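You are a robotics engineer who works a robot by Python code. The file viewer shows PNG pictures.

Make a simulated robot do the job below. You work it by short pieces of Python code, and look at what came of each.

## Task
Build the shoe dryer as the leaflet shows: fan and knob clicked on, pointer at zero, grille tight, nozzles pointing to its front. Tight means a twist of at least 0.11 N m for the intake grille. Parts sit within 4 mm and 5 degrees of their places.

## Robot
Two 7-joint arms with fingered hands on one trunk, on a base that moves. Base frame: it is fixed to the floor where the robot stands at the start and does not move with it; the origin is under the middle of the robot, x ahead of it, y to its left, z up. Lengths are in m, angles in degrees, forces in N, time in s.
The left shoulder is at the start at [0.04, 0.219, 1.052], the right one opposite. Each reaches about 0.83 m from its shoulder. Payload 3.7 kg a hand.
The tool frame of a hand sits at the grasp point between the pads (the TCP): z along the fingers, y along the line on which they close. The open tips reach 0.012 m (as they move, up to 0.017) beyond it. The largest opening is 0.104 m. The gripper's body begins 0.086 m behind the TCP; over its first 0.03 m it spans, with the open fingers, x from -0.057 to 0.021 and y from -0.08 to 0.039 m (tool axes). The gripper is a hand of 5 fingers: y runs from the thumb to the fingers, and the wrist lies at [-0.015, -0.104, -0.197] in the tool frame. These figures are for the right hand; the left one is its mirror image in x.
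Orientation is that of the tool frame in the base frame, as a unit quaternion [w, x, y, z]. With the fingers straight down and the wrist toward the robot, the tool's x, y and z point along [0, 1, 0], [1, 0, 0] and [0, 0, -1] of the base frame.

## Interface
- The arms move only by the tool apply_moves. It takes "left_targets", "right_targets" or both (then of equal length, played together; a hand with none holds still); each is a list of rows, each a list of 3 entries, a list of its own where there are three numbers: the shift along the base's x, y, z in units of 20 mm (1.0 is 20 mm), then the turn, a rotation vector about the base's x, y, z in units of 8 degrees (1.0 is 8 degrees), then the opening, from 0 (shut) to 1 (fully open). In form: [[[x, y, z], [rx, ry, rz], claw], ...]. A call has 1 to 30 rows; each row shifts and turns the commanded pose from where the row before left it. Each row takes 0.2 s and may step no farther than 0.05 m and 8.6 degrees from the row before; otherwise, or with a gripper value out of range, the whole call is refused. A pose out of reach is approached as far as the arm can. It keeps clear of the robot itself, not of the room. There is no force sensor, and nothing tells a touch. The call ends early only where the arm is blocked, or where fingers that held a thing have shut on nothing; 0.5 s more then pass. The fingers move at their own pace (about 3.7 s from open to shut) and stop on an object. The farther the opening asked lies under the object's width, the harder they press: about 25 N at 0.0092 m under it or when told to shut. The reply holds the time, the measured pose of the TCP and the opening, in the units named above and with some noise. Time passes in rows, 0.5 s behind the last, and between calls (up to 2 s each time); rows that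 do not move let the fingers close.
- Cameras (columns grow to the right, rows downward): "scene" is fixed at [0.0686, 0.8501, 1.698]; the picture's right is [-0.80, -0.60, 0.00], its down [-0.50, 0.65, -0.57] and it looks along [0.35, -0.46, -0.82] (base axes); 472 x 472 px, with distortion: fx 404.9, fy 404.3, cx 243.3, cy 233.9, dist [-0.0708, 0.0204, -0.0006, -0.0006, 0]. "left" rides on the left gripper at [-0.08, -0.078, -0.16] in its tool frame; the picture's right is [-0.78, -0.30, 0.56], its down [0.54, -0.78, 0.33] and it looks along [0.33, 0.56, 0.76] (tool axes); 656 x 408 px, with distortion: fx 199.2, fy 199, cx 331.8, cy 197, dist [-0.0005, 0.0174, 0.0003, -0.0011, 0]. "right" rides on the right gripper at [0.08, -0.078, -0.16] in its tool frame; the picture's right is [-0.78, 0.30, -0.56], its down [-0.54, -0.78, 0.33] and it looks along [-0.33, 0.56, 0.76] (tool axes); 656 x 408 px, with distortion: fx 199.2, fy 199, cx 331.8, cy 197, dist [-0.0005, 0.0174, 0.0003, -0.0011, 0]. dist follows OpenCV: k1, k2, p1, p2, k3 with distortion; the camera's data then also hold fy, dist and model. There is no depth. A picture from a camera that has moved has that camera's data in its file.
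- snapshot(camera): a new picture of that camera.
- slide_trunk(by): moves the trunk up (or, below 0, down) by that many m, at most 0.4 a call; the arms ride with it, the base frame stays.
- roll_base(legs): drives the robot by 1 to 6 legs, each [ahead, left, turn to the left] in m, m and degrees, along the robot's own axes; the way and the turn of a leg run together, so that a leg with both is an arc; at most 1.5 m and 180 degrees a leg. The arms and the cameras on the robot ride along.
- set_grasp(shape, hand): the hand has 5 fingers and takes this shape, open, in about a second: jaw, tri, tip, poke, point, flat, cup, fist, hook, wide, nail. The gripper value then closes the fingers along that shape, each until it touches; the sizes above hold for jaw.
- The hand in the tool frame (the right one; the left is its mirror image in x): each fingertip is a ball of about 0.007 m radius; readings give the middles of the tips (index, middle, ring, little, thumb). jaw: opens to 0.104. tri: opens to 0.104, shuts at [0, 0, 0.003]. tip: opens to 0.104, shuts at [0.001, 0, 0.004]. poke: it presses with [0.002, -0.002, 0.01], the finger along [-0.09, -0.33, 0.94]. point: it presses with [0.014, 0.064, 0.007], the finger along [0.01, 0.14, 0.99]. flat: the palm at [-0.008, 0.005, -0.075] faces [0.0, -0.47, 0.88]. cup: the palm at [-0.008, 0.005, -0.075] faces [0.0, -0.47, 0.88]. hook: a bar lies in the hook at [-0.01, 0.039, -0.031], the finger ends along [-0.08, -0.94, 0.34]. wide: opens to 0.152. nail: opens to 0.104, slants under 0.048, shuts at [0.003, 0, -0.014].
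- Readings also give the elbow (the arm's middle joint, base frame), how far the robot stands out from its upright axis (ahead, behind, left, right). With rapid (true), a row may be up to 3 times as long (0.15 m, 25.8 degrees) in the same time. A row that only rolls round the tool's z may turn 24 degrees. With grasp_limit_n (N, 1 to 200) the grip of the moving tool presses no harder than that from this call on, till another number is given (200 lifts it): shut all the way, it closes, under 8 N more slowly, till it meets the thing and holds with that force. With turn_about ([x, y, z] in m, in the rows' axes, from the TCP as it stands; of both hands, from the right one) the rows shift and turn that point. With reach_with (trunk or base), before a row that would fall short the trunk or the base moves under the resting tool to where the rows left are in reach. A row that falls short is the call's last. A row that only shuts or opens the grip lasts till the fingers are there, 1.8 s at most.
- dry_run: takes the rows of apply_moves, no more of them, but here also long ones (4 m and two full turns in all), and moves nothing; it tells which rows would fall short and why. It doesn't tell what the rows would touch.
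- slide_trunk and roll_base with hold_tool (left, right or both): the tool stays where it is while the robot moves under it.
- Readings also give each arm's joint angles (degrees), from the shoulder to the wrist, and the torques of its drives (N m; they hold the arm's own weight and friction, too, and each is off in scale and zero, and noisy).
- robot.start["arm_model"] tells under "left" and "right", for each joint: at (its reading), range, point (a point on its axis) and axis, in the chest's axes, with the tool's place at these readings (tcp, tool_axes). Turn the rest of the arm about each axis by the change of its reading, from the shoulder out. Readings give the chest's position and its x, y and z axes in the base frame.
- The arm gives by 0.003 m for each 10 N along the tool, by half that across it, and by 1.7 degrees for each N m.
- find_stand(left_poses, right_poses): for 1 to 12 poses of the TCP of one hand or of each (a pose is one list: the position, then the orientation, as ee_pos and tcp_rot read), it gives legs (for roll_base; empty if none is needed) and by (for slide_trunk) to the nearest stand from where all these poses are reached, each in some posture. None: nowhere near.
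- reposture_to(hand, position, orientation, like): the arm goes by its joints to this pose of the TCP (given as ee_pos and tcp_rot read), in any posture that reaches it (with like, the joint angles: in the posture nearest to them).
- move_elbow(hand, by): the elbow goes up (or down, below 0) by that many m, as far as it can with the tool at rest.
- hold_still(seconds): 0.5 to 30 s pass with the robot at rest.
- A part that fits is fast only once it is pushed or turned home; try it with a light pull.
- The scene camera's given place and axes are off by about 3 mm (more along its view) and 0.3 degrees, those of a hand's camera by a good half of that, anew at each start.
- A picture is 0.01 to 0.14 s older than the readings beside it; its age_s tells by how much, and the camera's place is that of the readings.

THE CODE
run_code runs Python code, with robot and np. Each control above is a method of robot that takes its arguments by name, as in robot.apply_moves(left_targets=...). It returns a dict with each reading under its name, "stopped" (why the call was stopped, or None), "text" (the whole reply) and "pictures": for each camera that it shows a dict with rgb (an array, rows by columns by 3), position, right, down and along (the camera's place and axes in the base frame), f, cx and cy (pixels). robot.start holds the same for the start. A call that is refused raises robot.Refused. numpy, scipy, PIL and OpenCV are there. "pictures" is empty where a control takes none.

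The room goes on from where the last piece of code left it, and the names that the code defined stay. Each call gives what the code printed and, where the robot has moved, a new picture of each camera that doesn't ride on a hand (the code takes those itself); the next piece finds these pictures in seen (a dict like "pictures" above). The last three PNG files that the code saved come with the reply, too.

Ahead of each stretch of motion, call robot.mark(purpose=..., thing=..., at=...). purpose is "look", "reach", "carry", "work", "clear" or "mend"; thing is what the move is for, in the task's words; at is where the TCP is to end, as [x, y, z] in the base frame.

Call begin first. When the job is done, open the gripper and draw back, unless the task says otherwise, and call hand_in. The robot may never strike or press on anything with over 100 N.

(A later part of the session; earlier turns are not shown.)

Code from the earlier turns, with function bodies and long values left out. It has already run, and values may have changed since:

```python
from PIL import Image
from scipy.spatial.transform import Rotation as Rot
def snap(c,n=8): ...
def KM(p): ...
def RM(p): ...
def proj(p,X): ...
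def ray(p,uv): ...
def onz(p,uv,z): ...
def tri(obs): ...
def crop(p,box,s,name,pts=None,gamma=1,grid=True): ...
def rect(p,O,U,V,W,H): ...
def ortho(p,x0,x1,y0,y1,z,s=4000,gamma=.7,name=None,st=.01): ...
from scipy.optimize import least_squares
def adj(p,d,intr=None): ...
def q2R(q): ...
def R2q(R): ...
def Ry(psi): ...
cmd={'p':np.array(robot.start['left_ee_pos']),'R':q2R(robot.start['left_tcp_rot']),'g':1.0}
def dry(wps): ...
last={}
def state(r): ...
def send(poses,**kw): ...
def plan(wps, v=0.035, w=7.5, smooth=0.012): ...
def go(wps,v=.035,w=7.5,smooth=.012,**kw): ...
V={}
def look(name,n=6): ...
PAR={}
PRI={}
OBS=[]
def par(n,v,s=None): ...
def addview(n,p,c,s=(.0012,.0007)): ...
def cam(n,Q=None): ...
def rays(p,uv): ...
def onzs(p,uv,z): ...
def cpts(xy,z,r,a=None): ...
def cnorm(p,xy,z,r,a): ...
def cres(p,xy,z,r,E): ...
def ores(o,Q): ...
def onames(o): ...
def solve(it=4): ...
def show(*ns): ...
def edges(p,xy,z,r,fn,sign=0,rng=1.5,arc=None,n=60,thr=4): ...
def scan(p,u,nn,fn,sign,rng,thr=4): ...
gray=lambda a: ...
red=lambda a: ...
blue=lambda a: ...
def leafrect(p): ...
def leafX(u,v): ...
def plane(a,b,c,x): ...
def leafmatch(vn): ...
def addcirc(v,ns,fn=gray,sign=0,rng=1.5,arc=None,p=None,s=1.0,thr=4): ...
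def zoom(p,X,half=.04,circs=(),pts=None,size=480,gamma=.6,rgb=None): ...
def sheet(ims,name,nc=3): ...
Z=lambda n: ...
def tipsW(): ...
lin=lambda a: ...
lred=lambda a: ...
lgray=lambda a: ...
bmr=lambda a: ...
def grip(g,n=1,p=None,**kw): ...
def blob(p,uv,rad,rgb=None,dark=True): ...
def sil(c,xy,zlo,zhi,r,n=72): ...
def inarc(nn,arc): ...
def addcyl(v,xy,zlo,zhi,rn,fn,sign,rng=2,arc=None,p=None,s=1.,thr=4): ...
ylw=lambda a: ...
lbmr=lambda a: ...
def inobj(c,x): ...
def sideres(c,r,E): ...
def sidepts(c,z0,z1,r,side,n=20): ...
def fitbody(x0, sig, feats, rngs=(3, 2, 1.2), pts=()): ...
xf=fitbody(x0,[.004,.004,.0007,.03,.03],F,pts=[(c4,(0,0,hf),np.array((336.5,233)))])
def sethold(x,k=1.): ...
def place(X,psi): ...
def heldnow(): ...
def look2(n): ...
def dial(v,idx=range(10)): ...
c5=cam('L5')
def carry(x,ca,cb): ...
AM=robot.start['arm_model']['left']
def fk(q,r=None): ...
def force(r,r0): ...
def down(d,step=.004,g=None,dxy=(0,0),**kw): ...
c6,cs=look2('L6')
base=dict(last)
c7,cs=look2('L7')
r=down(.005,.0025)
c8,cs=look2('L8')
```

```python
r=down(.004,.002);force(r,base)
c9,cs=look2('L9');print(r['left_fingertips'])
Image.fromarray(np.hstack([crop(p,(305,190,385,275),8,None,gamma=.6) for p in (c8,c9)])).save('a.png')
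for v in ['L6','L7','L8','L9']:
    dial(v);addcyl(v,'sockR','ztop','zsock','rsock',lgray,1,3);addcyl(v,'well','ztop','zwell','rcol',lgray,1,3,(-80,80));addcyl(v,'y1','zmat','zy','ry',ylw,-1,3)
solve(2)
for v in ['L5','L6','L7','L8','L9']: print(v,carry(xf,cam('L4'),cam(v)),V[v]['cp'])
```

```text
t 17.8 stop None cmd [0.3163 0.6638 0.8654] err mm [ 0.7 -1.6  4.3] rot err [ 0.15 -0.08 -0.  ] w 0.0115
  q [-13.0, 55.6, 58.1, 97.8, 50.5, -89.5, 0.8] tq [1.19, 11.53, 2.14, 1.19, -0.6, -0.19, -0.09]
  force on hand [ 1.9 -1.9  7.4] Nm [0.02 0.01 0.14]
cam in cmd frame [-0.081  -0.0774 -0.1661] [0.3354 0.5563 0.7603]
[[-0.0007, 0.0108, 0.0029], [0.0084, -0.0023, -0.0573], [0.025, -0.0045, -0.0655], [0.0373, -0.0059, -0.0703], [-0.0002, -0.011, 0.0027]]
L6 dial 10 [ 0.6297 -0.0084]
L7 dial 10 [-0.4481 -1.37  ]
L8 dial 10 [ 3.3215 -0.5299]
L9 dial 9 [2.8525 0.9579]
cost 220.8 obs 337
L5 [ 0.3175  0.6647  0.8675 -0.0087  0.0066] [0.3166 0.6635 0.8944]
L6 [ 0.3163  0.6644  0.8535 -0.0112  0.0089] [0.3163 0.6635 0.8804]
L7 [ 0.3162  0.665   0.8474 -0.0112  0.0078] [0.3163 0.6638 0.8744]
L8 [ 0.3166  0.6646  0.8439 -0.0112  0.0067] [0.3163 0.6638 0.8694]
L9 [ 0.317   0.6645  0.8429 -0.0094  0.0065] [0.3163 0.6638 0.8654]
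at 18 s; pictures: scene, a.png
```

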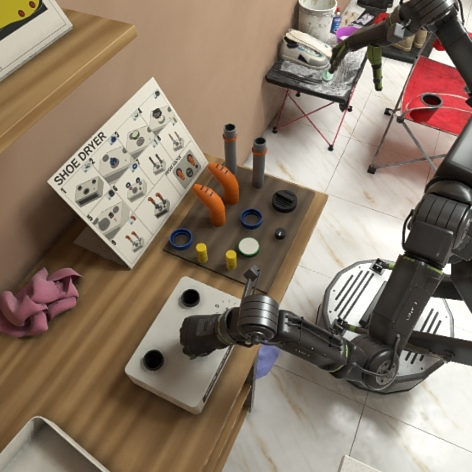

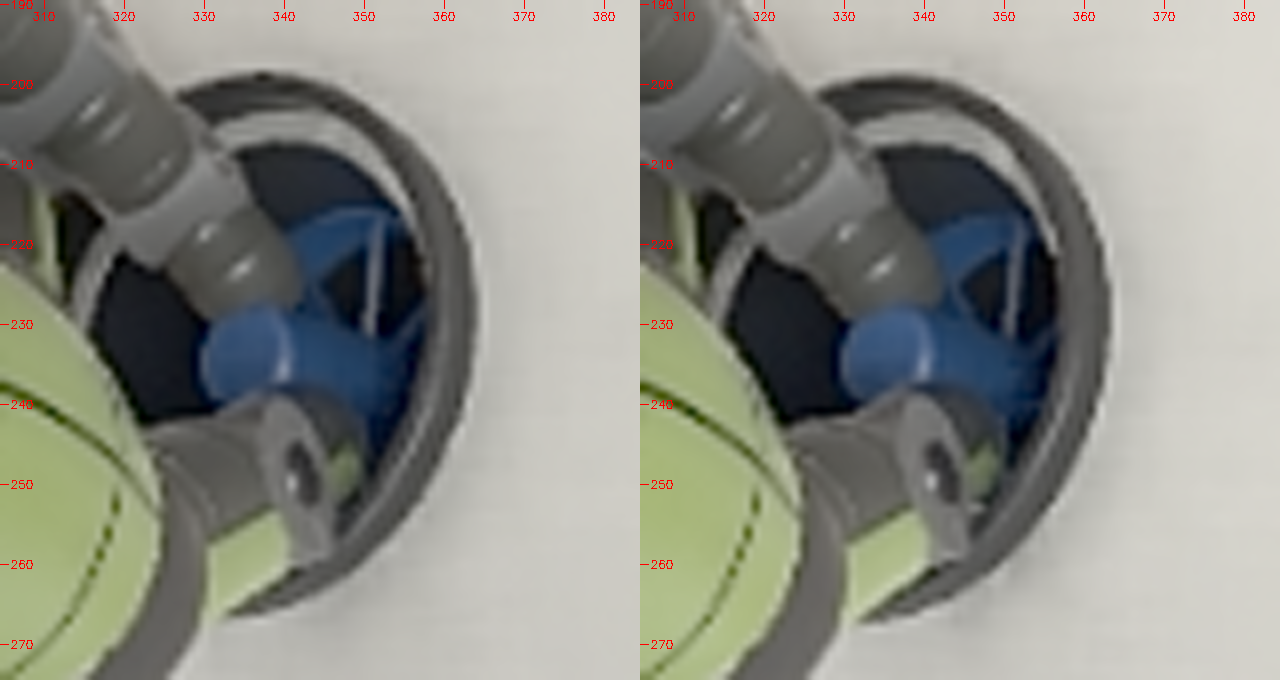

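```python
r=down(.004,.002);force(r,base)
c10,cs=look2('L10')
r=down(-.0115,.004);force(r,base)
c11,cs=look2('L11');print(r['left_fingertips'])
Image.fromarray(np.hstack([crop(p,(305,190,385,275),6,None,gamma=.6) for p in (c9,c10,c11)])).save('a.png')
def locate(v):
    # fit only this view's own pose
    os_=[o for o in OBS if o[1]==v];n='v'+v;s=PRI[n][1]
    def rs(y):
        PAR[n][:]=y*s;return np.concatenate([y]+[ores(o,PAR) for o in os_])
    y=least_squares(rs,PAR[n]/s,loss='soft_l1').x;PAR[n][:]=y*s;return cam(v)
for v in ['L10','L11']:
    dial(v);addcyl(v,'sockR','ztop','zsock','rsock',lgray,1,3);addcyl(v,'well','ztop','zwell','rcol',lgray,1,3,(-80,80));addcyl(v,'y1','zmat','zy','ry',ylw,-1,3);locate(v)
    print(v,carry(xf,cam('L4'),cam(v)),V[v]['cp'])
```

```text
t 18.4 stop None cmd [0.3163 0.6638 0.8614] err mm [ 0.9 -2.   7.8] rot err [ 0.05 -0.02 -0.  ] w 0.011
  q [-13.0, 55.5, 58.0, 97.6, 50.5, -89.3, 0.7] tq [-0.78, 8.75, 0.62, -0.13, -0.86, -0.84, -0.13]
  force on hand [ 2.2 -2.6 13.4] Nm [0.01 0.01 0.08]
cam in cmd frame [-0.0813 -0.0775 -0.1697] [0.335  0.5565 0.7603]
t 19.2 stop None cmd [0.3163 0.6638 0.8729] err mm [-0.3 -0.  -3. ] rot err [-0.28  0.3   0.  ] w 0.0109
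  q [-12.9, 55.8, 58.1, 97.8, 50.6, -90.2, 1.0] tq [3.92, 16.34, 5.3, 3.54, -0.68, 0.43, 0.01]
  force on hand [ 5.  -0.7 -4.1] Nm [ 0.02 -0.02  0.06]
cam in cmd frame [-0.0805 -0.0754 -0.1579] [0.3326 0.5509 0.7654]
[[-0.0007, 0.0121, 0.0036], [0.0084, -0.0023, -0.0573], [0.025, -0.0045, -0.0655], [0.0373, -0.0059, -0.0703], [-0.0002, -0.011, 0.0027]]
L10 dial 10 [1.7126 1.1779]
L10 [ 0.3172  0.6641  0.8423 -0.0095  0.0065] [0.3163 0.6638 0.8614]
L11 dial 10 [-0.2586  0.0756]
L11 [ 0.317   0.6637  0.8426 -0.0155  0.0119] [0.3163 0.6638 0.8729]
at 19 s; pictures: scene, a.png
```

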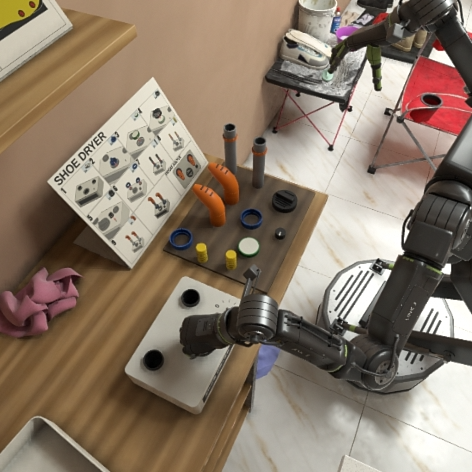

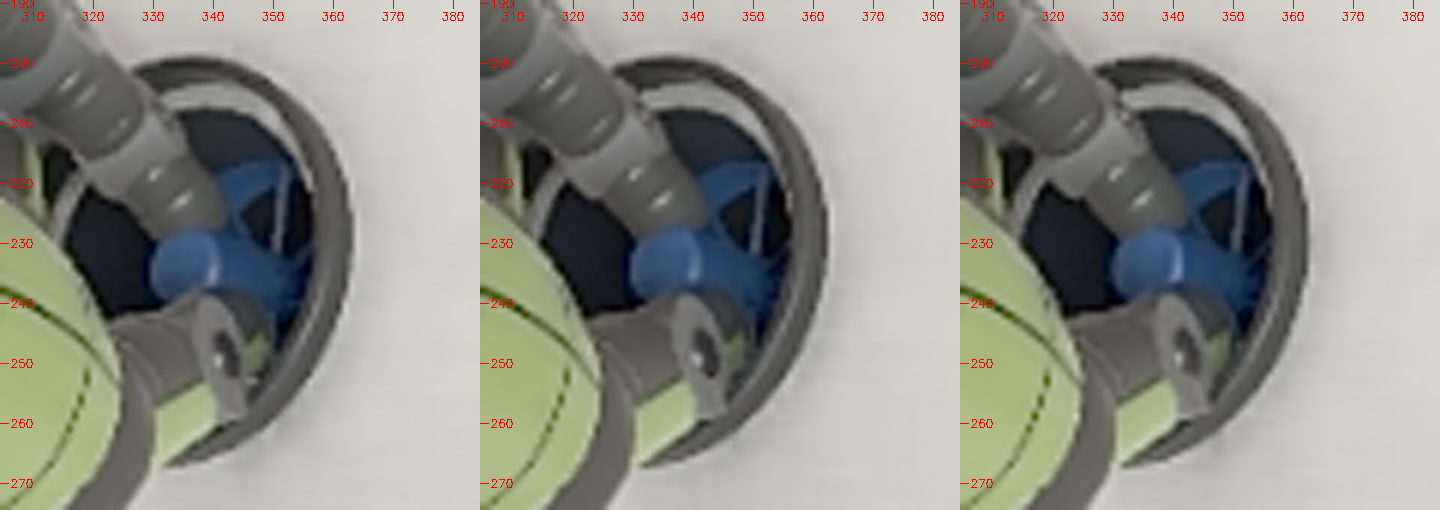

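```python
robot.mark(purpose='clear',thing='fan',at=[.3163,.6635,.925])
r=send([(np.array([.3163,.6635,.870]),cmd['R'],.17),(np.array([.3163,.6635,.870]),cmd['R'],.17)])
r=go([((.3163,.6635,.925),Ry(25),.17)],v=.02)
show('filter','zfil','zmat')
fl=PAR['filter'].copy()
robot.mark(purpose='reach',thing='filter',at=[float(fl[0]),float(fl[1]),.8255])
r=robot.set_grasp(shape='tri',hand='left');state(r);print(r['left_fingertips'])
ca,cs=look2('fan_done')
r=go([((.39,.42,.925),Ry(-8),.72),((fl[0],fl[1]-.001,.87),Ry(-10),.72)]);print(r['left_fingertips'])
cb,cs=look2('fil_pre')
crop(cb,(0,0,656,408),2,'a.png',gamma=.8,pts=proj(cb,tipsW()))
w=PAR['well']
sheet([zoom(c,np.r_[w,.875],.045,[(w,.872,.0063),(w,.853,.023),(w,Z('zwell'),.029)],size=600) for c in (ca,cs)],'b.png',2)
```

```text
t 19.9 stop None cmd [0.3163 0.6635 0.87  ] err mm [ 0.  -0.2  1. ] rot err [-0.03  0.29  0.  ] w 0.013
  q [-12.9, 55.9, 58.0, 97.8, 50.5, -90.0, 1.1] tq [3.08, 14.35, 3.66, 2.55, -0.33, 0.12, 0.06]
t 21.3 stop None cmd [0.3163 0.6635 0.925 ] err mm [-0.6 -1.4  0.2] rot err [0.09 0.35 0.16] w 0.0174
  q [-9.9, 64.5, 59.2, 92.2, 57.9, -96.9, -2.0] tq [3.89, 15.51, 3.92, 3.04, -0.03, 0.83, 0.15]
filter [404.2 382.1] +- [1.  0.9]
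zfil [826.] +- [2.1]
zmat [811.9] +- [2.1]
t 22.2 stop None cmd [0.3163 0.6635 0.925 ] err mm [-0.5 -1.5  0. ] rot err [0.09 0.35 0.16] w 0.096
  q [-9.9, 64.5, 59.2, 92.2, 57.8, -96.9, -2.0] tq [4.22, 15.61, 3.76, 2.9, 0.03, 0.75, 0.14]
[[-0.0083, 0.0577, 0.003], [0.0083, 0.0535, 0.0041], [0.0254, -0.0069, -0.0549], [0.0364, -0.0079, -0.0627], [-0.0004, -0.0596, 0.0025]]
cam in cmd frame [-0.0805 -0.0769 -0.1605] [0.3373 0.5525 0.7622]
t 24.9 stop None cmd [0.4042 0.3811 0.87  ] err mm [-0.8 -2.1 -1.9] rot err [-0.22  0.26  0.18] w 0.0754
  q [-2.5, 71.5, 18.2, 123.2, 71.1, -77.6, 17.3] tq [5.88, 11.48, 5.49, 0.81, -0.3, 0.67, 0.11]
[[-0.0077, 0.0441, 0.0049], [0.0094, 0.0437, 0.0042], [0.0254, -0.0069, -0.0549], [0.0368, -0.009, -0.0613], [-0.0002, -0.0451, 0.003]]
cam in cmd frame [-0.0794 -0.0779 -0.1593] [0.333  0.5533 0.7635]
at 25 s; pictures: scene, a.png, b.png
```

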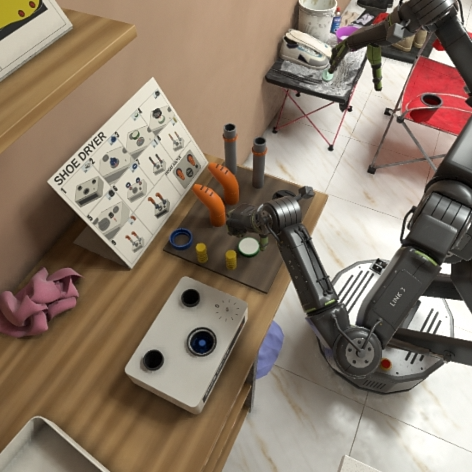

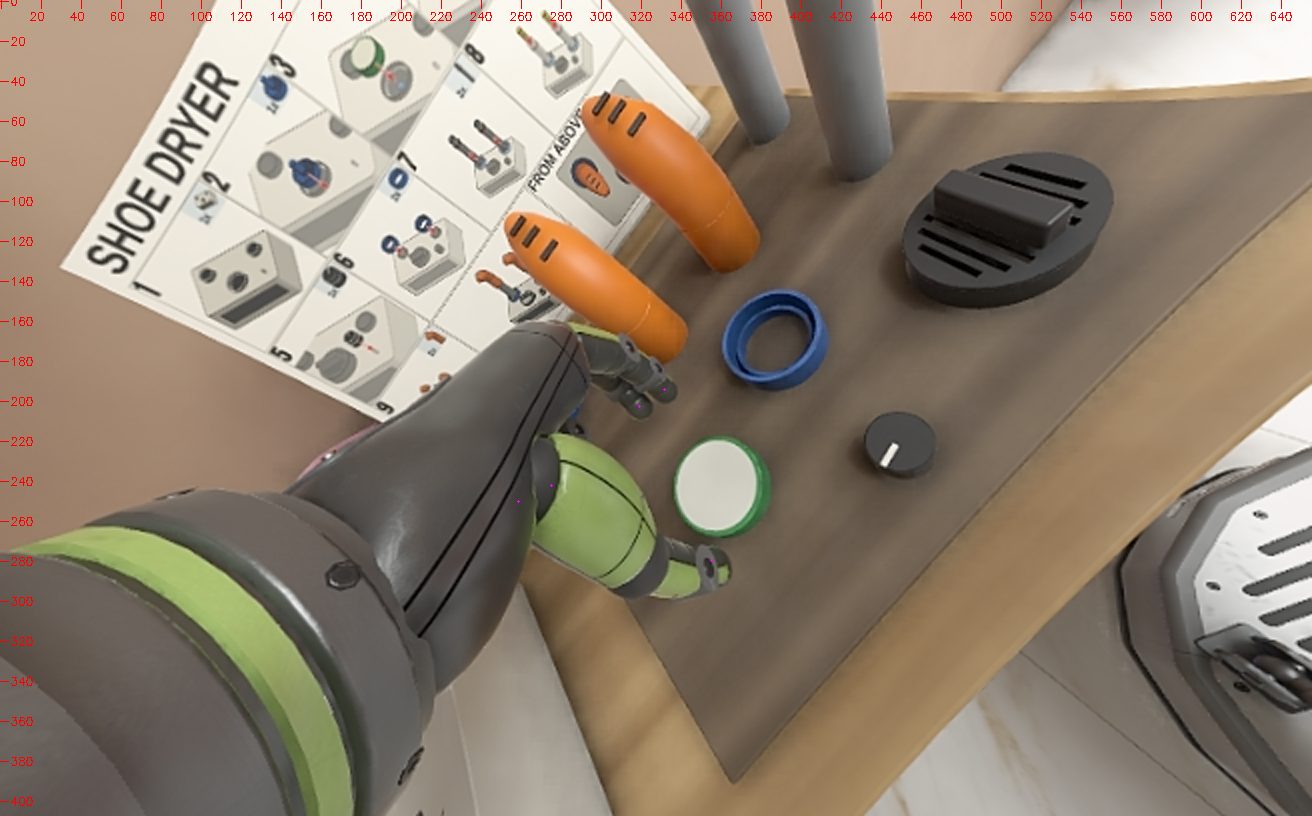

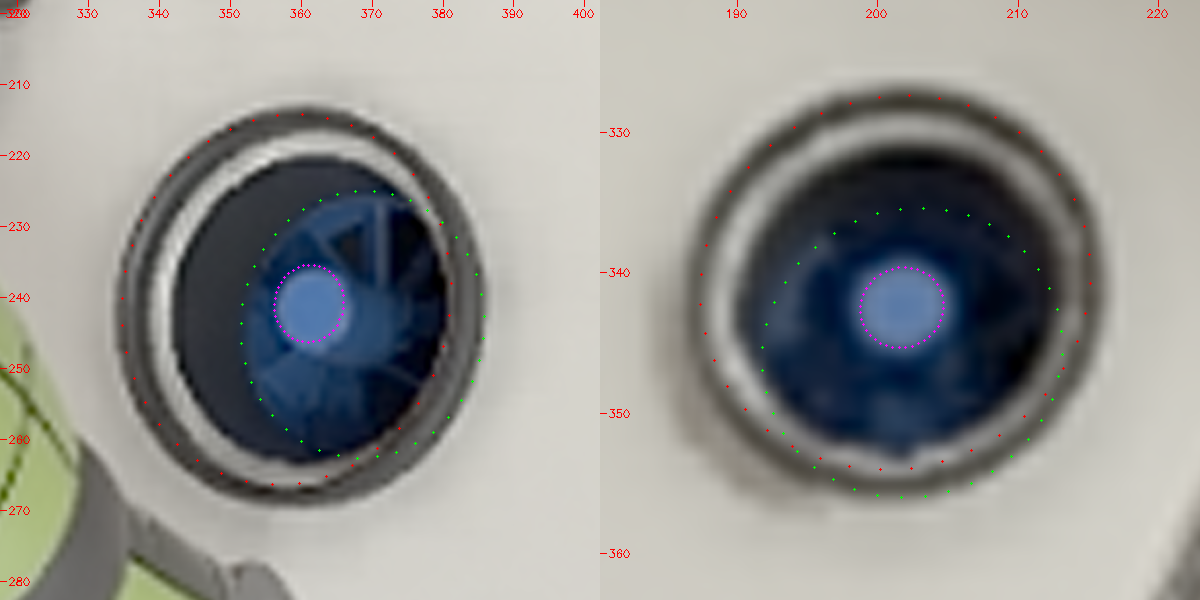

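```python
S5=V['fan_done']['S'];VERB=False
v='fan_done';dial(v);addcyl(v,'sockR','ztop','zsock','rsock',lgray,1,3);addcyl(v,'well','ztop','zwell','rcol',lgray,1,2);addcyl(v,'y1','zmat','zy','ry',ylw,-1,3);addcirc(v,('well','ztop','rwell'),lgray,1,1.5,(60,280))
leafmatch('fil_pre');addcirc('fil_pre',('filter','zfil','rfw'),lred,-1,3);locate('fil_pre')
grn=lambda a:lin(a[...,1])-lin(a[...,0])
par('rfil',.028);par('rring',.030);par('rknob',.014);par('rgr',.037);par('zgr',.828);par('rtube',.017);par('rcolin',.029)
par('grille',onzs(cam('R0'),(189.5,204.5),.828)[0,:2])
OBS[:]=[o for o in OBS if not(o[0]=='pt' and o[2][0] in('rA','rB','knob','filter'))]
def addside(v,xy,z0,z1,rn,fn,sign,rng=2,p=None,sides=(1,-1)):
    c=cam(v)
    if p is not None: c['rgb']=p['rgb']
    q=inobj(c,np.r_[PAR[xy],0,0,0]);E=np.vstack([scan(c,*sidepts(q,z0,z1,Z(rn),s_),fn,sign,rng,2) for s_ in sides])
    OBS[:]=[o for o in OBS if not(o[0]=='cfn' and o[1]==v and o[2]==(xy,rn))]
    if len(E)>3:
        OBS.append(('cfn',v,(xy,rn),lambda p,a,r,E=E:sideres(dict(p,position=p['position']-np.r_[a,0]),r[0],E),1.))
        r=sideres(q,Z(rn),E)
        if VERB: print(v,xy,'side',len(E),'mean %.2f sd %.2f'%(r.mean(),r.std()))
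for it in range(3):
    VERB=it==2;g=[4,2,1.5][it]
    for v in ['R0','L1','L2','fil_pre']: addcyl(v,'filter','zmat','zfil','rfil',grn,-1,min(g,2))
    for v in ['S','R0','L0','L1','L2','fil_pre']: addcyl(v,'rB','zmat','zr','rring',bmr,-1,g)
    for v,arc in [('S',None),('R0',None),('L0',None),('L4',(-40,270))]: addcyl(v,'rA','zmat','zr','rring',bmr,-1,g,arc)
    for v in ['S','R0','L0','fil_pre']: addcyl(v,'knob','zmat','zknob','rknob',red,1,g)
    for v in ['S','R0','L0','fil_pre','L2']: addcyl(v,'grille','zmat','zgr','rgr',red,1,g,p=S5 if v=='S' else None)
    addcirc('fan_done',('well','ztop','rcolin'),lgray,-1,1.5,(100,240))
    solve(2)
show('mL','mS','filter','rfil','zfil','zmat','rA','rB','rring','zr','knob','rknob','zknob','grille','rgr','zgr','well','rcolin','rcol','rwell','ztop','zwell','vfil_pre')
```

```text
fan_done dial 10 [0.8671 0.8199]
fan_done ('well', 'ztop', 'rwell') 35 mean -0.56 sd 0.64
fil_pre leaf [0, 1, 2, 3, 4, 5, 6, 7, 10, 11, 12, 13, 14, 15, 16, 17, 19, 21, 22, 24, 26]
fil_pre ('filter', 'zfil', 'rfw') 60 mean -0.09 sd 0.75
fan_done ('well', 'ztop', 'rcolin') 19 mean -1.05 sd 0.41
cost 459.1 obs 438
fan_done ('well', 'ztop', 'rcolin') 24 mean -0.36 sd 0.48
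cost 356.6 obs 438
R0 ('filter', 'zmat', 'rfil') 23 mean -0.05 sd 0.54
R0 ('filter', 'zfil', 'rfil') 39 mean -0.58 sd 0.27
L1 ('filter', 'zmat', 'rfil') 10 mean 0.23 sd 0.11
L1 ('filter', 'zfil', 'rfil') 62 mean 0.14 sd 0.22
L2 ('filter', 'zfil', 'rfil') 72 mean 0.05 sd 0.31
fil_pre ('filter', 'zmat', 'rfil') 26 mean -0.06 sd 0.70
fil_pre ('filter', 'zfil', 'rfil') 42 mean -0.40 sd 0.45
S ('rB', 'zmat', 'rring') 35 mean -0.35 sd 0.42
S ('rB', 'zr', 'rring') 37 mean 0.10 sd 0.23
R0 ('rB', 'zmat', 'rring') 34 mean -0.15 sd 0.32
R0 ('rB', 'zr', 'rring') 38 mean 0.14 sd 0.09
L0 ('rB', 'zmat', 'rring') 28 mean -0.32 sd 0.49
L0 ('rB', 'zr', 'rring') 40 mean 0.09 sd 0.14
L1 ('rB', 'zmat', 'rring') 19 mean -0.79 sd 0.57
L1 ('rB', 'zr', 'rring') 46 mean -0.00 sd 0.12
L2 ('rB', 'zmat', 'rring') 26 mean 0.34 sd 0.18
L2 ('rB', 'zr', 'rring') 42 mean -0.05 sd 0.14
fil_pre ('rB', 'zmat', 'rring') 27 mean 0.13 sd 0.35
fil_pre ('rB', 'zr', 'rring') 41 mean 0.06 sd 0.11
S ('rA', 'zmat', 'rring') 35 mean -0.28 sd 0.34
S ('rA', 'zr', 'rring') 37 mean 0.19 sd 0.17
R0 ('rA', 'zmat', 'rring') 34 mean 0.01 sd 0.26
R0 ('rA', 'zr', 'rring') 38 mean 0.10 sd 0.13
L0 ('rA', 'zmat', 'rring') 34 mean -0.08 sd 0.23
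L0 ('rA', 'zr', 'rring') 38 mean 0.05 sd 0.20
L4 ('rA', 'zmat', 'rring') 16 mean 0.11 sd 0.12
L4 ('rA', 'zr', 'rring') 38 mean -0.04 sd 0.14
S ('knob', 'zmat', 'rknob') 36 mean -0.11 sd 0.12
S ('knob', 'zknob', 'rknob') 36 mean -0.07 sd 0.09
R0 ('knob', 'zmat', 'rknob') 35 mean 0.03 sd 0.22
R0 ('knob', 'zknob', 'rknob') 34 mean 0.00 sd 0.36
L0 ('knob', 'zmat', 'rknob') 30 mean 0.06 sd 0.19
L0 ('knob', 'zknob', 'rknob') 41 mean 0.09 sd 0.23
fil_pre ('knob', 'zmat', 'rknob') 27 mean -0.16 sd 0.64
fil_pre ('knob', 'zknob', 'rknob') 40 mean 0.13 sd 0.29
S ('grille', 'zmat', 'rgr') 35 mean -0.11 sd 0.07
S ('grille', 'zgr', 'rgr') 34 mean -0.13 sd 0.11
R0 ('grille', 'zmat', 'rgr') 31 mean -0.00 sd 0.20
R0 ('grille', 'zgr', 'rgr') 41 mean 0.13 sd 0.29
L0 ('grille', 'zmat', 'rgr') 28 mean 0.03 sd 0.21
L0 ('grille', 'zgr', 'rgr') 39 mean -0.01 sd 0.22
fil_pre ('grille', 'zmat', 'rgr') 28 mean -0.10 sd 0.42
fil_pre ('grille', 'zgr', 'rgr') 39 mean 0.04 sd 0.29
L2 ('grille', 'zmat', 'rgr') 21 mean -0.08 sd 0.46
L2 ('grille', 'zgr', 'rgr') 10 mean 0.14 sd 0.11
fan_done ('well', 'ztop', 'rcolin') 25 mean -0.16 sd 0.54
cost 335.4 obs 438
mL [ 1.1 -0.9 -2.3 -1.6 -0.6  1.5] +- [1.5 1.3 1.5 1.1 0.9 1.6]
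mS [-1.7 -1.8 -0.9 -0.5  0.9 -2.5] +- [2.3 2.4 1.7 1.6 1.7 3.4]
filter [404.6 381.9] +- [1.  0.9]
rfil [27.4] +- [0.1]
zfil [825.9] +- [2.]
zmat [811.8] +- [2.]
rA [561.5 470.2] +- [1.4 1.1]
rB [454.3 303.5] +- [1.1 0.9]
rring [29.6] +- [0.1]
zr [829.] +- [2.]
knob [363.9 297.2] +- [0.9 0.8]
rknob [14.2] +- [0.1]
zknob [827.9] +- [2.2]
grille [416.5 197.8] +- [1.1 1. ]
rgr [35.4] +- [0.2]
zgr [830.2] +- [2.1]
well [318.2 664.4] +- [1.  1.1]
rcolin [27.9] +- [0.3]
rcol [31.4] +- [0.1]
rwell [24.9] +- [0.2]
ztop [876.8] +- [1.9]
zwell [883.8] +- [2.]
vfil_pre [-0.2 -0.6  0.6 -0.3 -0.9 -0.3] +- [0.8 0.8 0.6 0.4 0.4 0.4]
at 25 s; pictures: none, as the robot has not moved
```

```python
cb=cam('fil_pre');ca=cam('fan_done');w=PAR['well']
def cyl(n,z0,z1,r): return [(PAR[n],Z(z0),Z(r)),(PAR[n],Z(z1),Z(r))]
# camera-in-tool from the readings
rel=[]
for n,v in V.items():
    Rr=q2R(v['r']['left_tcp_rot']);L=v['L'];rel.append(np.r_[RM(L)@(np.array(v['r']['left_ee_pos'])-L['position']),(Rot.from_matrix(RM(L))*Rr).as_rotvec()])
rel=np.array(rel);print(rel.mean(0),rel.std(0));REL=rel.mean(0)
def toolof(c): return c['position']+REL[:3]@RM(c),Rot.from_matrix(RM(c)).inv()*Rot.from_rotvec(REL[3:])
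def tipsC(c):
    p,R=toolof(c);return p+R.apply(np.array(last['left_fingertips']))
print(toolof(cb)[0]-cmd['p'])
sheet([zoom(cb,np.r_[PAR['filter'],.85],.07,cyl('filter','zmat','zfil','rfil'),tipsC(cb),size=700),zoom(cb,np.r_[PAR['knob'],.82],.025,cyl('knob','zmat','zknob','rknob'),size=700),zoom(cb,np.r_[PAR['grille'],.83],.045,cyl('grille','zmat','zgr','rgr'),size=700),zoom(ca,np.r_[w,.88],.04,cyl('well','ztop','zwell','rcol')+cyl('well','ztop','zwell','rcolin')+[(w,Z('ztop'),Z('rwell'))],size=700)],'a.png',2)
```

```text
[0.0055 0.0363 0.1916 0.6734 0.6718 2.5066] [0.0008 0.001  0.0007 0.0015 0.0019 0.0016]
[ 0.0005  0.0005 -0.0016]
at 25 s; pictures: a.png
```

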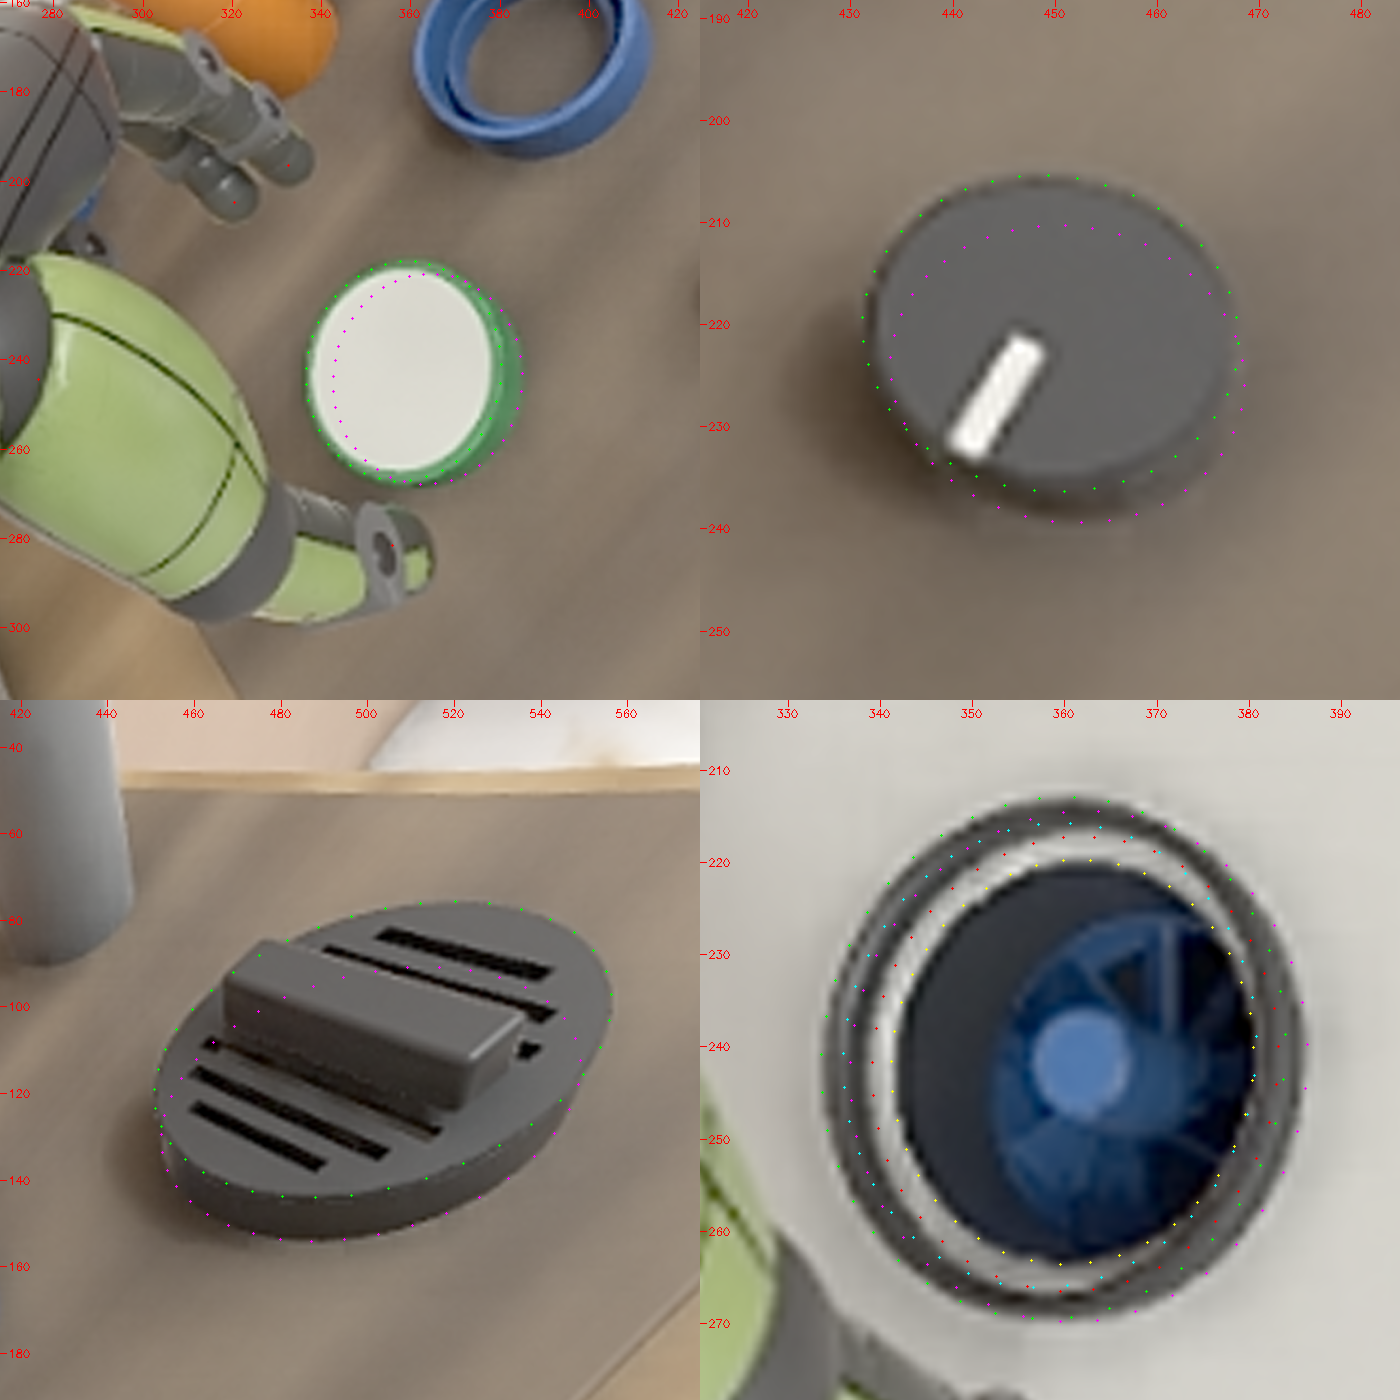

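```python
r=go([((.4043,.381,.8266),Ry(-10),.64)],v=.014)
r=grip(0,1,grasp_limit_n=8);print(r['left_fingertips'])
cg,cs=look2('fil_grip');VERB=False
leafmatch('fil_grip');addcyl('fil_grip','rB','zmat','zr','rring',bmr,-1,3);addcyl('fil_grip','knob','zmat','zknob','rknob',red,1,3);cg=locate('fil_grip')
print(toolof(cg)[0]-cmd['p'])
hfil=Z('zfil')-Z('zmat')
xg=fitbody(np.r_[PAR['filter'],Z('zmat'),0,0],[.003,.003,.001,.03,.03],[(cg,'c',hfil,Z('rfw'),lred,-1,(-40,200))])
cf=[((0,0),0,.0275),((0,0),hfil,.025)]
sheet([zoom(inobj(c,xg),np.zeros(3),.055,cf,size=600) for c in (cg,cs)],'b.png',2)
```

```text
t 26.2 stop None cmd [0.4043 0.381  0.8266] err mm [-0.2 -0.6  1. ] rot err [-0.31  0.19  0.18] w 0.0663
  q [-7.0, 66.9, 17.0, 122.9, 65.3, -74.1, 15.2] tq [5.7, 11.45, 4.99, 1.62, -0.22, 0.77, 0.12]
t 27.9 stop None cmd [0.4043 0.381  0.8266] err mm [-0.2 -0.7  1.3] rot err [-0.15  0.18  0.18] w 0.0467
  q [-7.0, 66.9, 17.0, 122.9, 65.3, -74.1, 15.2] tq [6.06, 11.36, 5.17, 1.73, -0.16, 0.73, 0.15]
[[-0.0086, 0.0298, 0.0042], [0.0095, 0.0303, 0.0035], [0.0243, -0.0068, -0.0603], [0.0363, -0.0073, -0.0659], [-0.0014, -0.0329, 0.0033]]
cam in cmd frame [-0.0792 -0.0772 -0.1599] [0.3322 0.5537 0.7635]
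fil_grip leaf [3, 4, 5, 10, 11, 12, 13, 14, 15, 19, 21, 22, 24, 25, 26]
[0.0008 0.0008 0.0002]
body [404.1 382.  811.6] tilt [-0.5  0.6] sd [0.6 0.4 0.9] [0.8 0.7] [(48, -0.02, 0.2)]
at 28 s; pictures: scene, b.png
```

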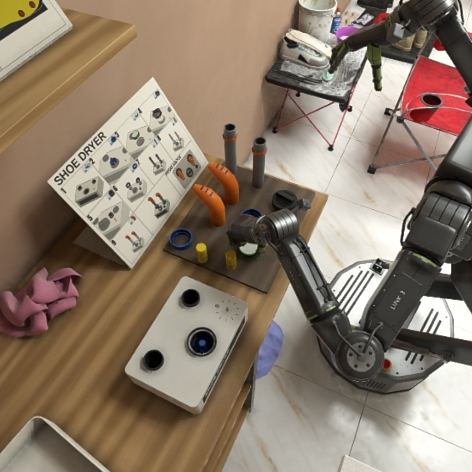

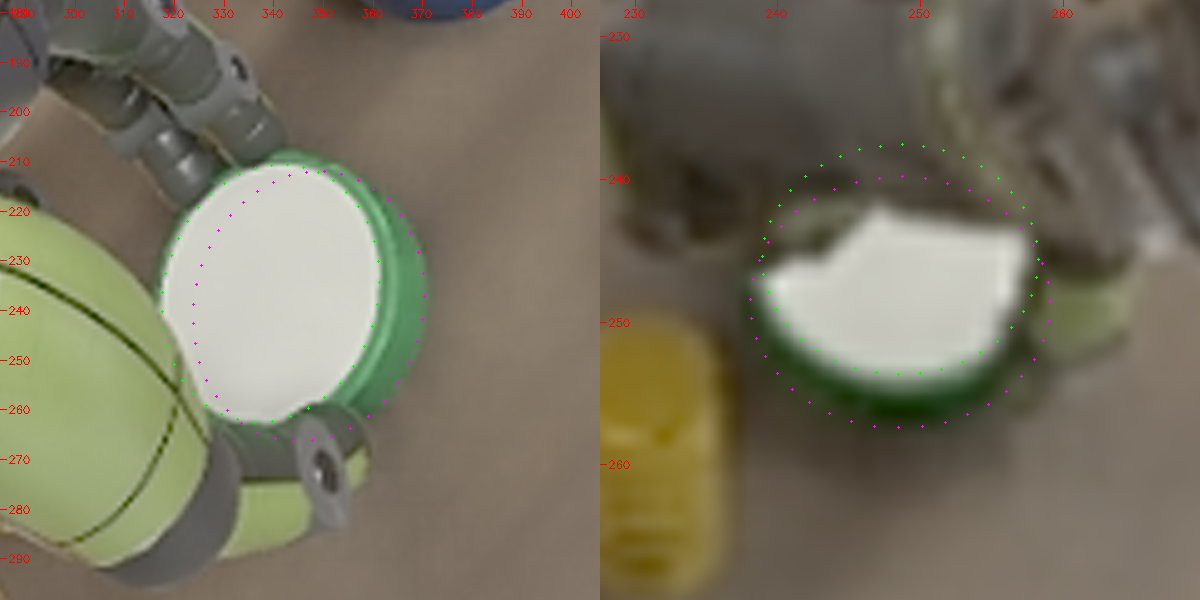

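```python
sethold(xg,0);w=PAR['well'].copy()
robot.mark(purpose='carry',thing='filter',at=[float(w[0]),float(w[1]),.894])
r=go([((.4043,.381,.91),Ry(-10),0),((.385,.44,.93),Ry(0),0),(*place(np.r_[w,.912],30),0),(*place(np.r_[w,.892],30),0)],v=.03)
def hloc(v,feat=('sockR','y1'),idx=range(10)):
    global VERB
    VERB=False
    for g in (3.5,1.5):
        if len(idx): dial(v,idx)
        for f_ in feat:
            arc=None
            if not isinstance(f_,str): f_,arc=f_
            if f_.startswith('sock'): addcyl(v,f_,'ztop','zsock','rsock',lgray,1,g,arc)
            if f_ in('y1','y2'): addcyl(v,f_,'zmat','zy','ry',ylw,-1,g,arc)
            if f_=='well': addcyl(v,'well','ztop','zwell','rcol',lgray,1,g,arc)
            if f_ in('rA','rB'): addcyl(v,f_,'zmat','zr','rring',bmr,-1,g,arc)
        c=locate(v)
    print(v,'tool-cmd',np.round((toolof(c)[0]-V[v]['cp'])*1000,1),'rms',[round(float(np.sqrt(np.mean((ores(o,PAR)*o[4])**2))),2) for o in OBS if o[1]==v]);return c
c,cs=look2('fil_hover');c=hloc('fil_hover')
x0=carry(xg,cg,c);print(x0)
x=fitbody(x0,[.002,.002,.001,.02,.02],[(c,'c',hfil,Z('rfw'),lred,-1,(-40,200)),(c,'near',0,.0275,grn,-1,(-30,50))])
print('to well',(w-x[:2])*1000)
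sheet([zoom(inobj(k,x),np.zeros(3),.055,cf,size=600) for k in (c,cs)],'b.png',2)
```

```text
t 31.3 stop None cmd [0.319  0.6637 0.907 ] err mm [-1.1  0.4 -1.1] rot err [-0.36  0.07 -0.  ] w 0.0465
  q [-10.1, 62.1, 57.6, 93.9, 54.1, -95.2, 2.4] tq [3.53, 15.72, 3.8, 3.33, -0.13, 0.8, 0.13]
cam in cmd frame [-0.0784 -0.0752 -0.1609] [0.331  0.554  0.7638]
fil_hover dial 10 [-0.6438 -1.4213]
fil_hover dial 10 [ 0.0103 -0.0227]
fil_hover tool-cmd [ 0.3  2.4 -1.3] rms [0.03, 0.04, 0.09, 0.06, 0.04, 0.02, 0.01, 0.05, 0.08, 0.05, 0.14, 0.12, 0.23, 0.33]
[ 0.3183  0.6656  0.8906 -0.0151  0.0033]
body [317.7 664.8 891.4] tilt [-1.2  0.3] sd [0.3 0.5 0.8] [0.5 0.7] [(48, -0.0, 0.2), (15, 0.11, 0.16)]
to well [ 0.4881 -0.478 ]
at 31 s; pictures: scene, b.png
```

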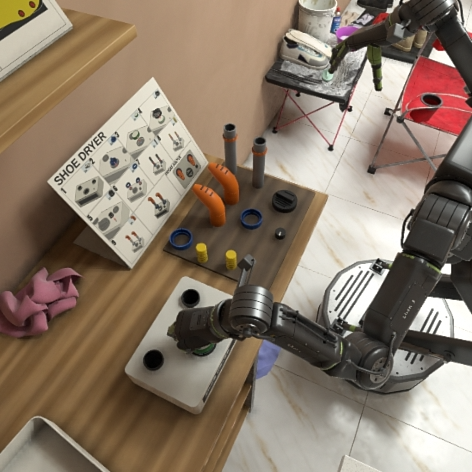

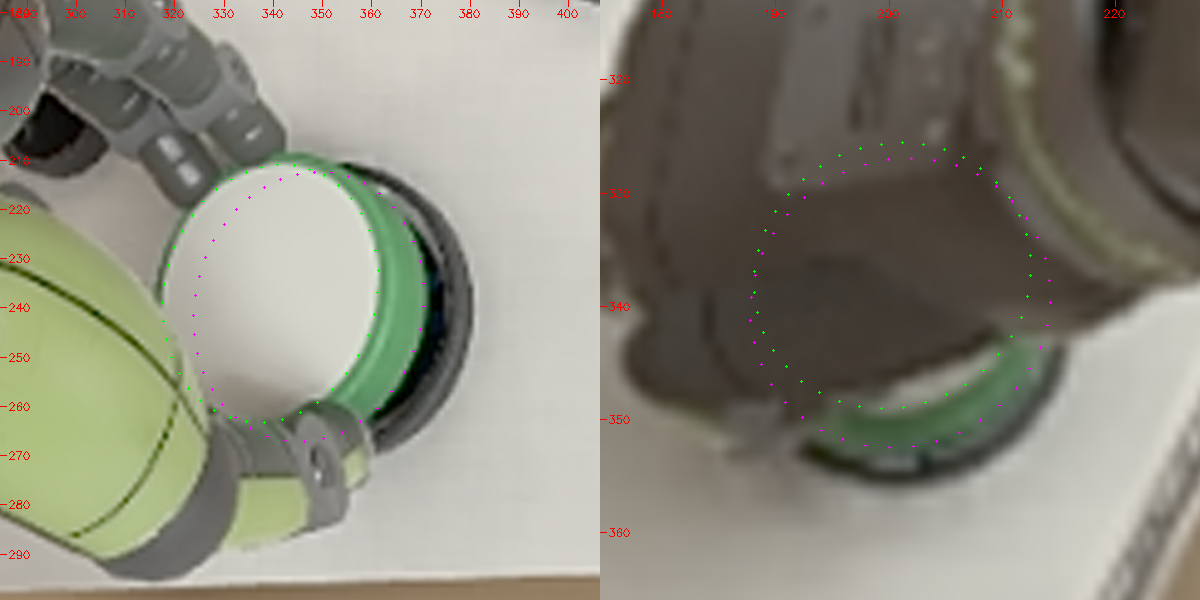

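```python
base=dict(last)
r=down(.0125,.004,dxy=(.0002,-.0004));force(r,base)
c1,cs=look2('fil_in');c1=hloc('fil_in')
x=fitbody(carry(x,c,c1),[.002,.002,.001,.02,.02],[(c1,'c',hfil,Z('rfw'),lred,-1,(-40,200))])
print('to well',(w-x[:2])*1000)
sheet([zoom(inobj(k,x),np.zeros(3),.055,cf,size=600) for k in (c1,cs)],'b.png',2)
```

```text
t 32.4 stop None cmd [0.3192 0.6633 0.8945] err mm [-2.3  1.2  0.4] rot err [-0.16 -0.04 -0.16] w 0.0465
  q [-10.6, 60.5, 57.3, 94.4, 53.3, -94.1, 2.0] tq [3.26, 14.98, 3.62, 3.2, -0.08, 0.59, 0.12]
  force on hand [0.5 0.5 0.9] Nm [0.   0.01 0.01]
cam in cmd frame [-0.0793 -0.077  -0.1609] [0.3304 0.5551 0.7633]
fil_in dial 10 [ 1.4234 -0.4135]
fil_in dial 10 [ 0.0242 -0.0099]
fil_in tool-cmd [ 0.1  2.1 -0.6] rms [0.04, 0.05, 0.04, 0.01, 0.11, 0.06, 0.03, 0.03, 0.01, 0.03, 0.13, 0.11, 0.17, 0.38]
body [317.7 664.2 879.6] tilt [-1.   0.6] sd [0.3 0.6 0.8] [0.6 0.7] [(47, 0.01, 0.17)]
to well [0.5145 0.1366]
at 32 s; pictures: scene, b.png
```

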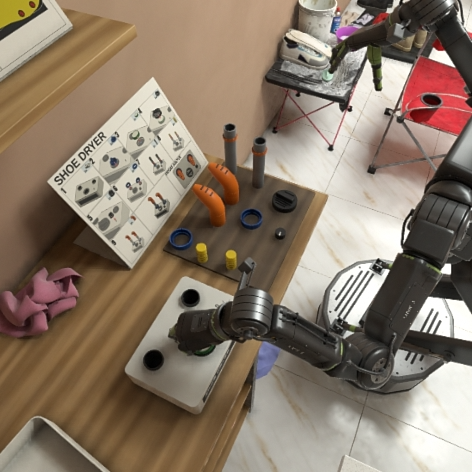

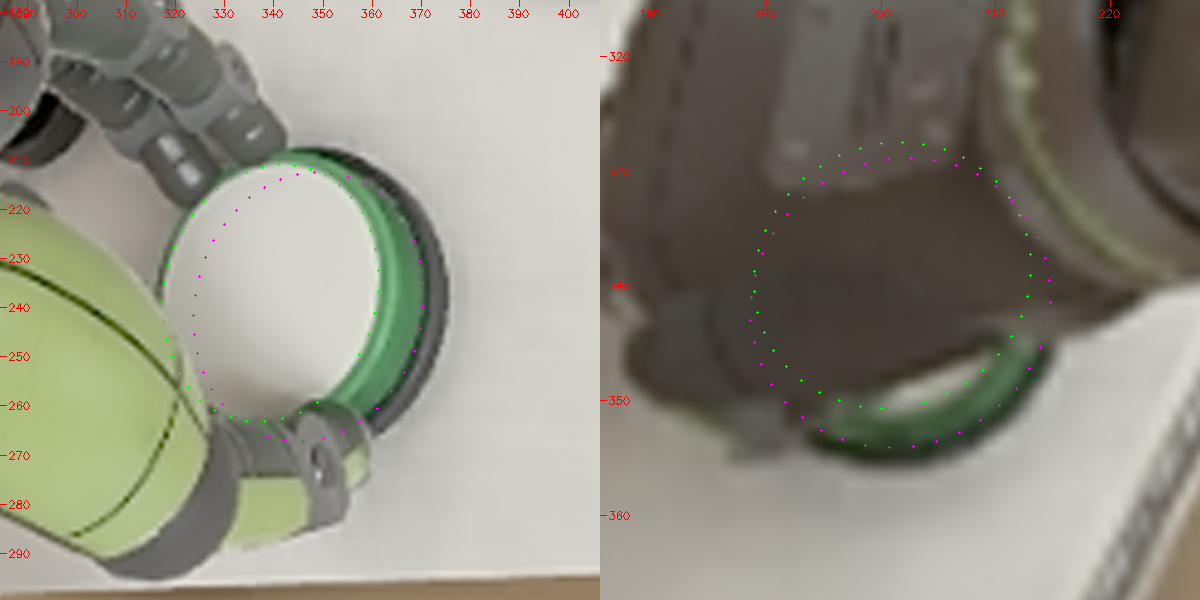

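```python
g_=PAR['grille'].copy()
wp=[((.319,.663,.93),Ry(30)),((.37,.33,.93),Ry(40)),((*g_,.88),Ry(45)),((*g_,.828),Ry(45)),((*g_,.92),Ry(45)),((.36,.36,.94),Ry(70)),((.34,.5,.94),Ry(120)),((*w,.93),Ry(170)),((*w,.895),Ry(170))]+[((*w,.895),Ry(a)) for a in range(140,-71,-30)]
d=dry(wp);print(d['text'])
```

```text
every row is in reach
left fingertips at the last pose, as now bent (base frame): [[0.321, 0.633, 0.891], [0.336, 0.639, 0.891], [0.34, 0.677, 0.961], [0.351, 0.682, 0.966], [0.306, 0.695, 0.892]]
at 32 s; pictures: scene
```

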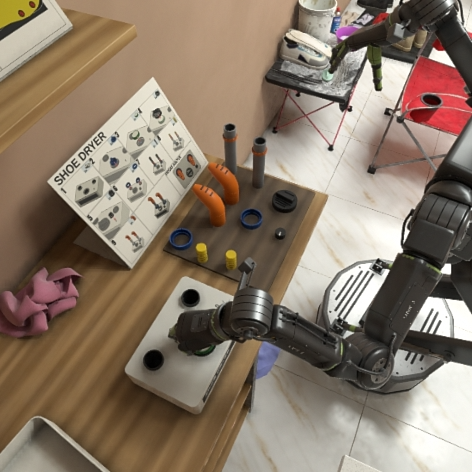

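```python
p=cmd['p']+[.0002,0,-.0018]
r=send([(p,cmd['R'],0)])
robot.mark(purpose='clear',thing='filter',at=[.319,.663,.93])
r=grip(.6,1)
robot.mark(purpose='reach',thing='intake grille',at=[float(g_[0]),float(g_[1]),.828])
r=go([((.319,.663,.935),Ry(30),.86),((.37,.33,.925),Ry(40),.86),((*g_,.875),Ry(45),.86)])
c,cs=look2('gr_pre');print(r['left_fingertips'])
crop(c,(0,0,656,408),2,'a.png',gamma=.8,pts=proj(c,tipsC(c)))
x=fitbody(np.r_[w,Z('ztop'),0,0],[.001,.001,.004,.03,.03],[(cs,'c',hfil,Z('rfw'),lred,-1,None)])
sheet([zoom(inobj(cs,np.r_[w,Z('ztop'),0,0]),np.zeros(3),.055,cf,size=600),zoom(c,np.r_[g_,.85],.07,cyl('grille','zmat','zgr','rgr'),tipsC(c),size=600)],'b.png',2)
```

```text
t 32.6 stop None cmd [0.3194 0.6633 0.8927] err mm [-2.5  1.1  2.1] rot err [-0.1   0.06 -0.16] w 0.0465
  q [-10.6, 60.4, 57.3, 94.6, 53.2, -94.1, 2.0] tq [2.8, 14.06, 3.3, 3.03, 0.12, 0.42, 0.21]
t 33.9 stop None cmd [0.3194 0.6633 0.8927] err mm [-0.5 -0.3  0.2] rot err [-0.2   0.11 -0.16] w 0.0628
  q [-10.6, 60.3, 57.1, 94.6, 53.2, -94.0, 2.1] tq [4.45, 15.91, 3.85, 3.1, -0.05, 0.77, 0.1]
t 37.8 stop None cmd [0.4165 0.1978 0.875 ] err mm [-0.3 -0.2  0. ] rot err [ 0.15  0.06 -0.28] w 0.0891
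  q [-51.2, 146.4, 51.1, 128.2, 77.9, -84.0, 133.1] tq [12.35, 2.29, 3.71, -2.22, -0.61, -0.43, 0.05]
cam in cmd frame [-0.0803 -0.0782 -0.1602] [0.3324 0.559  0.7596]
[[-0.0095, 0.0511, 0.0045], [0.0083, 0.0516, 0.0041], [0.0258, -0.0072, -0.0563], [0.0363, -0.0083, -0.0618], [-0.0003, -0.0523, 0.0027]]
body [318.1 664.1 876.5] tilt [0.6 0.4] sd [0.7 0.6 2. ] [1.2 1.1] [(72, -0.01, 0.07)]
at 38 s; pictures: scene, a.png, b.png
```

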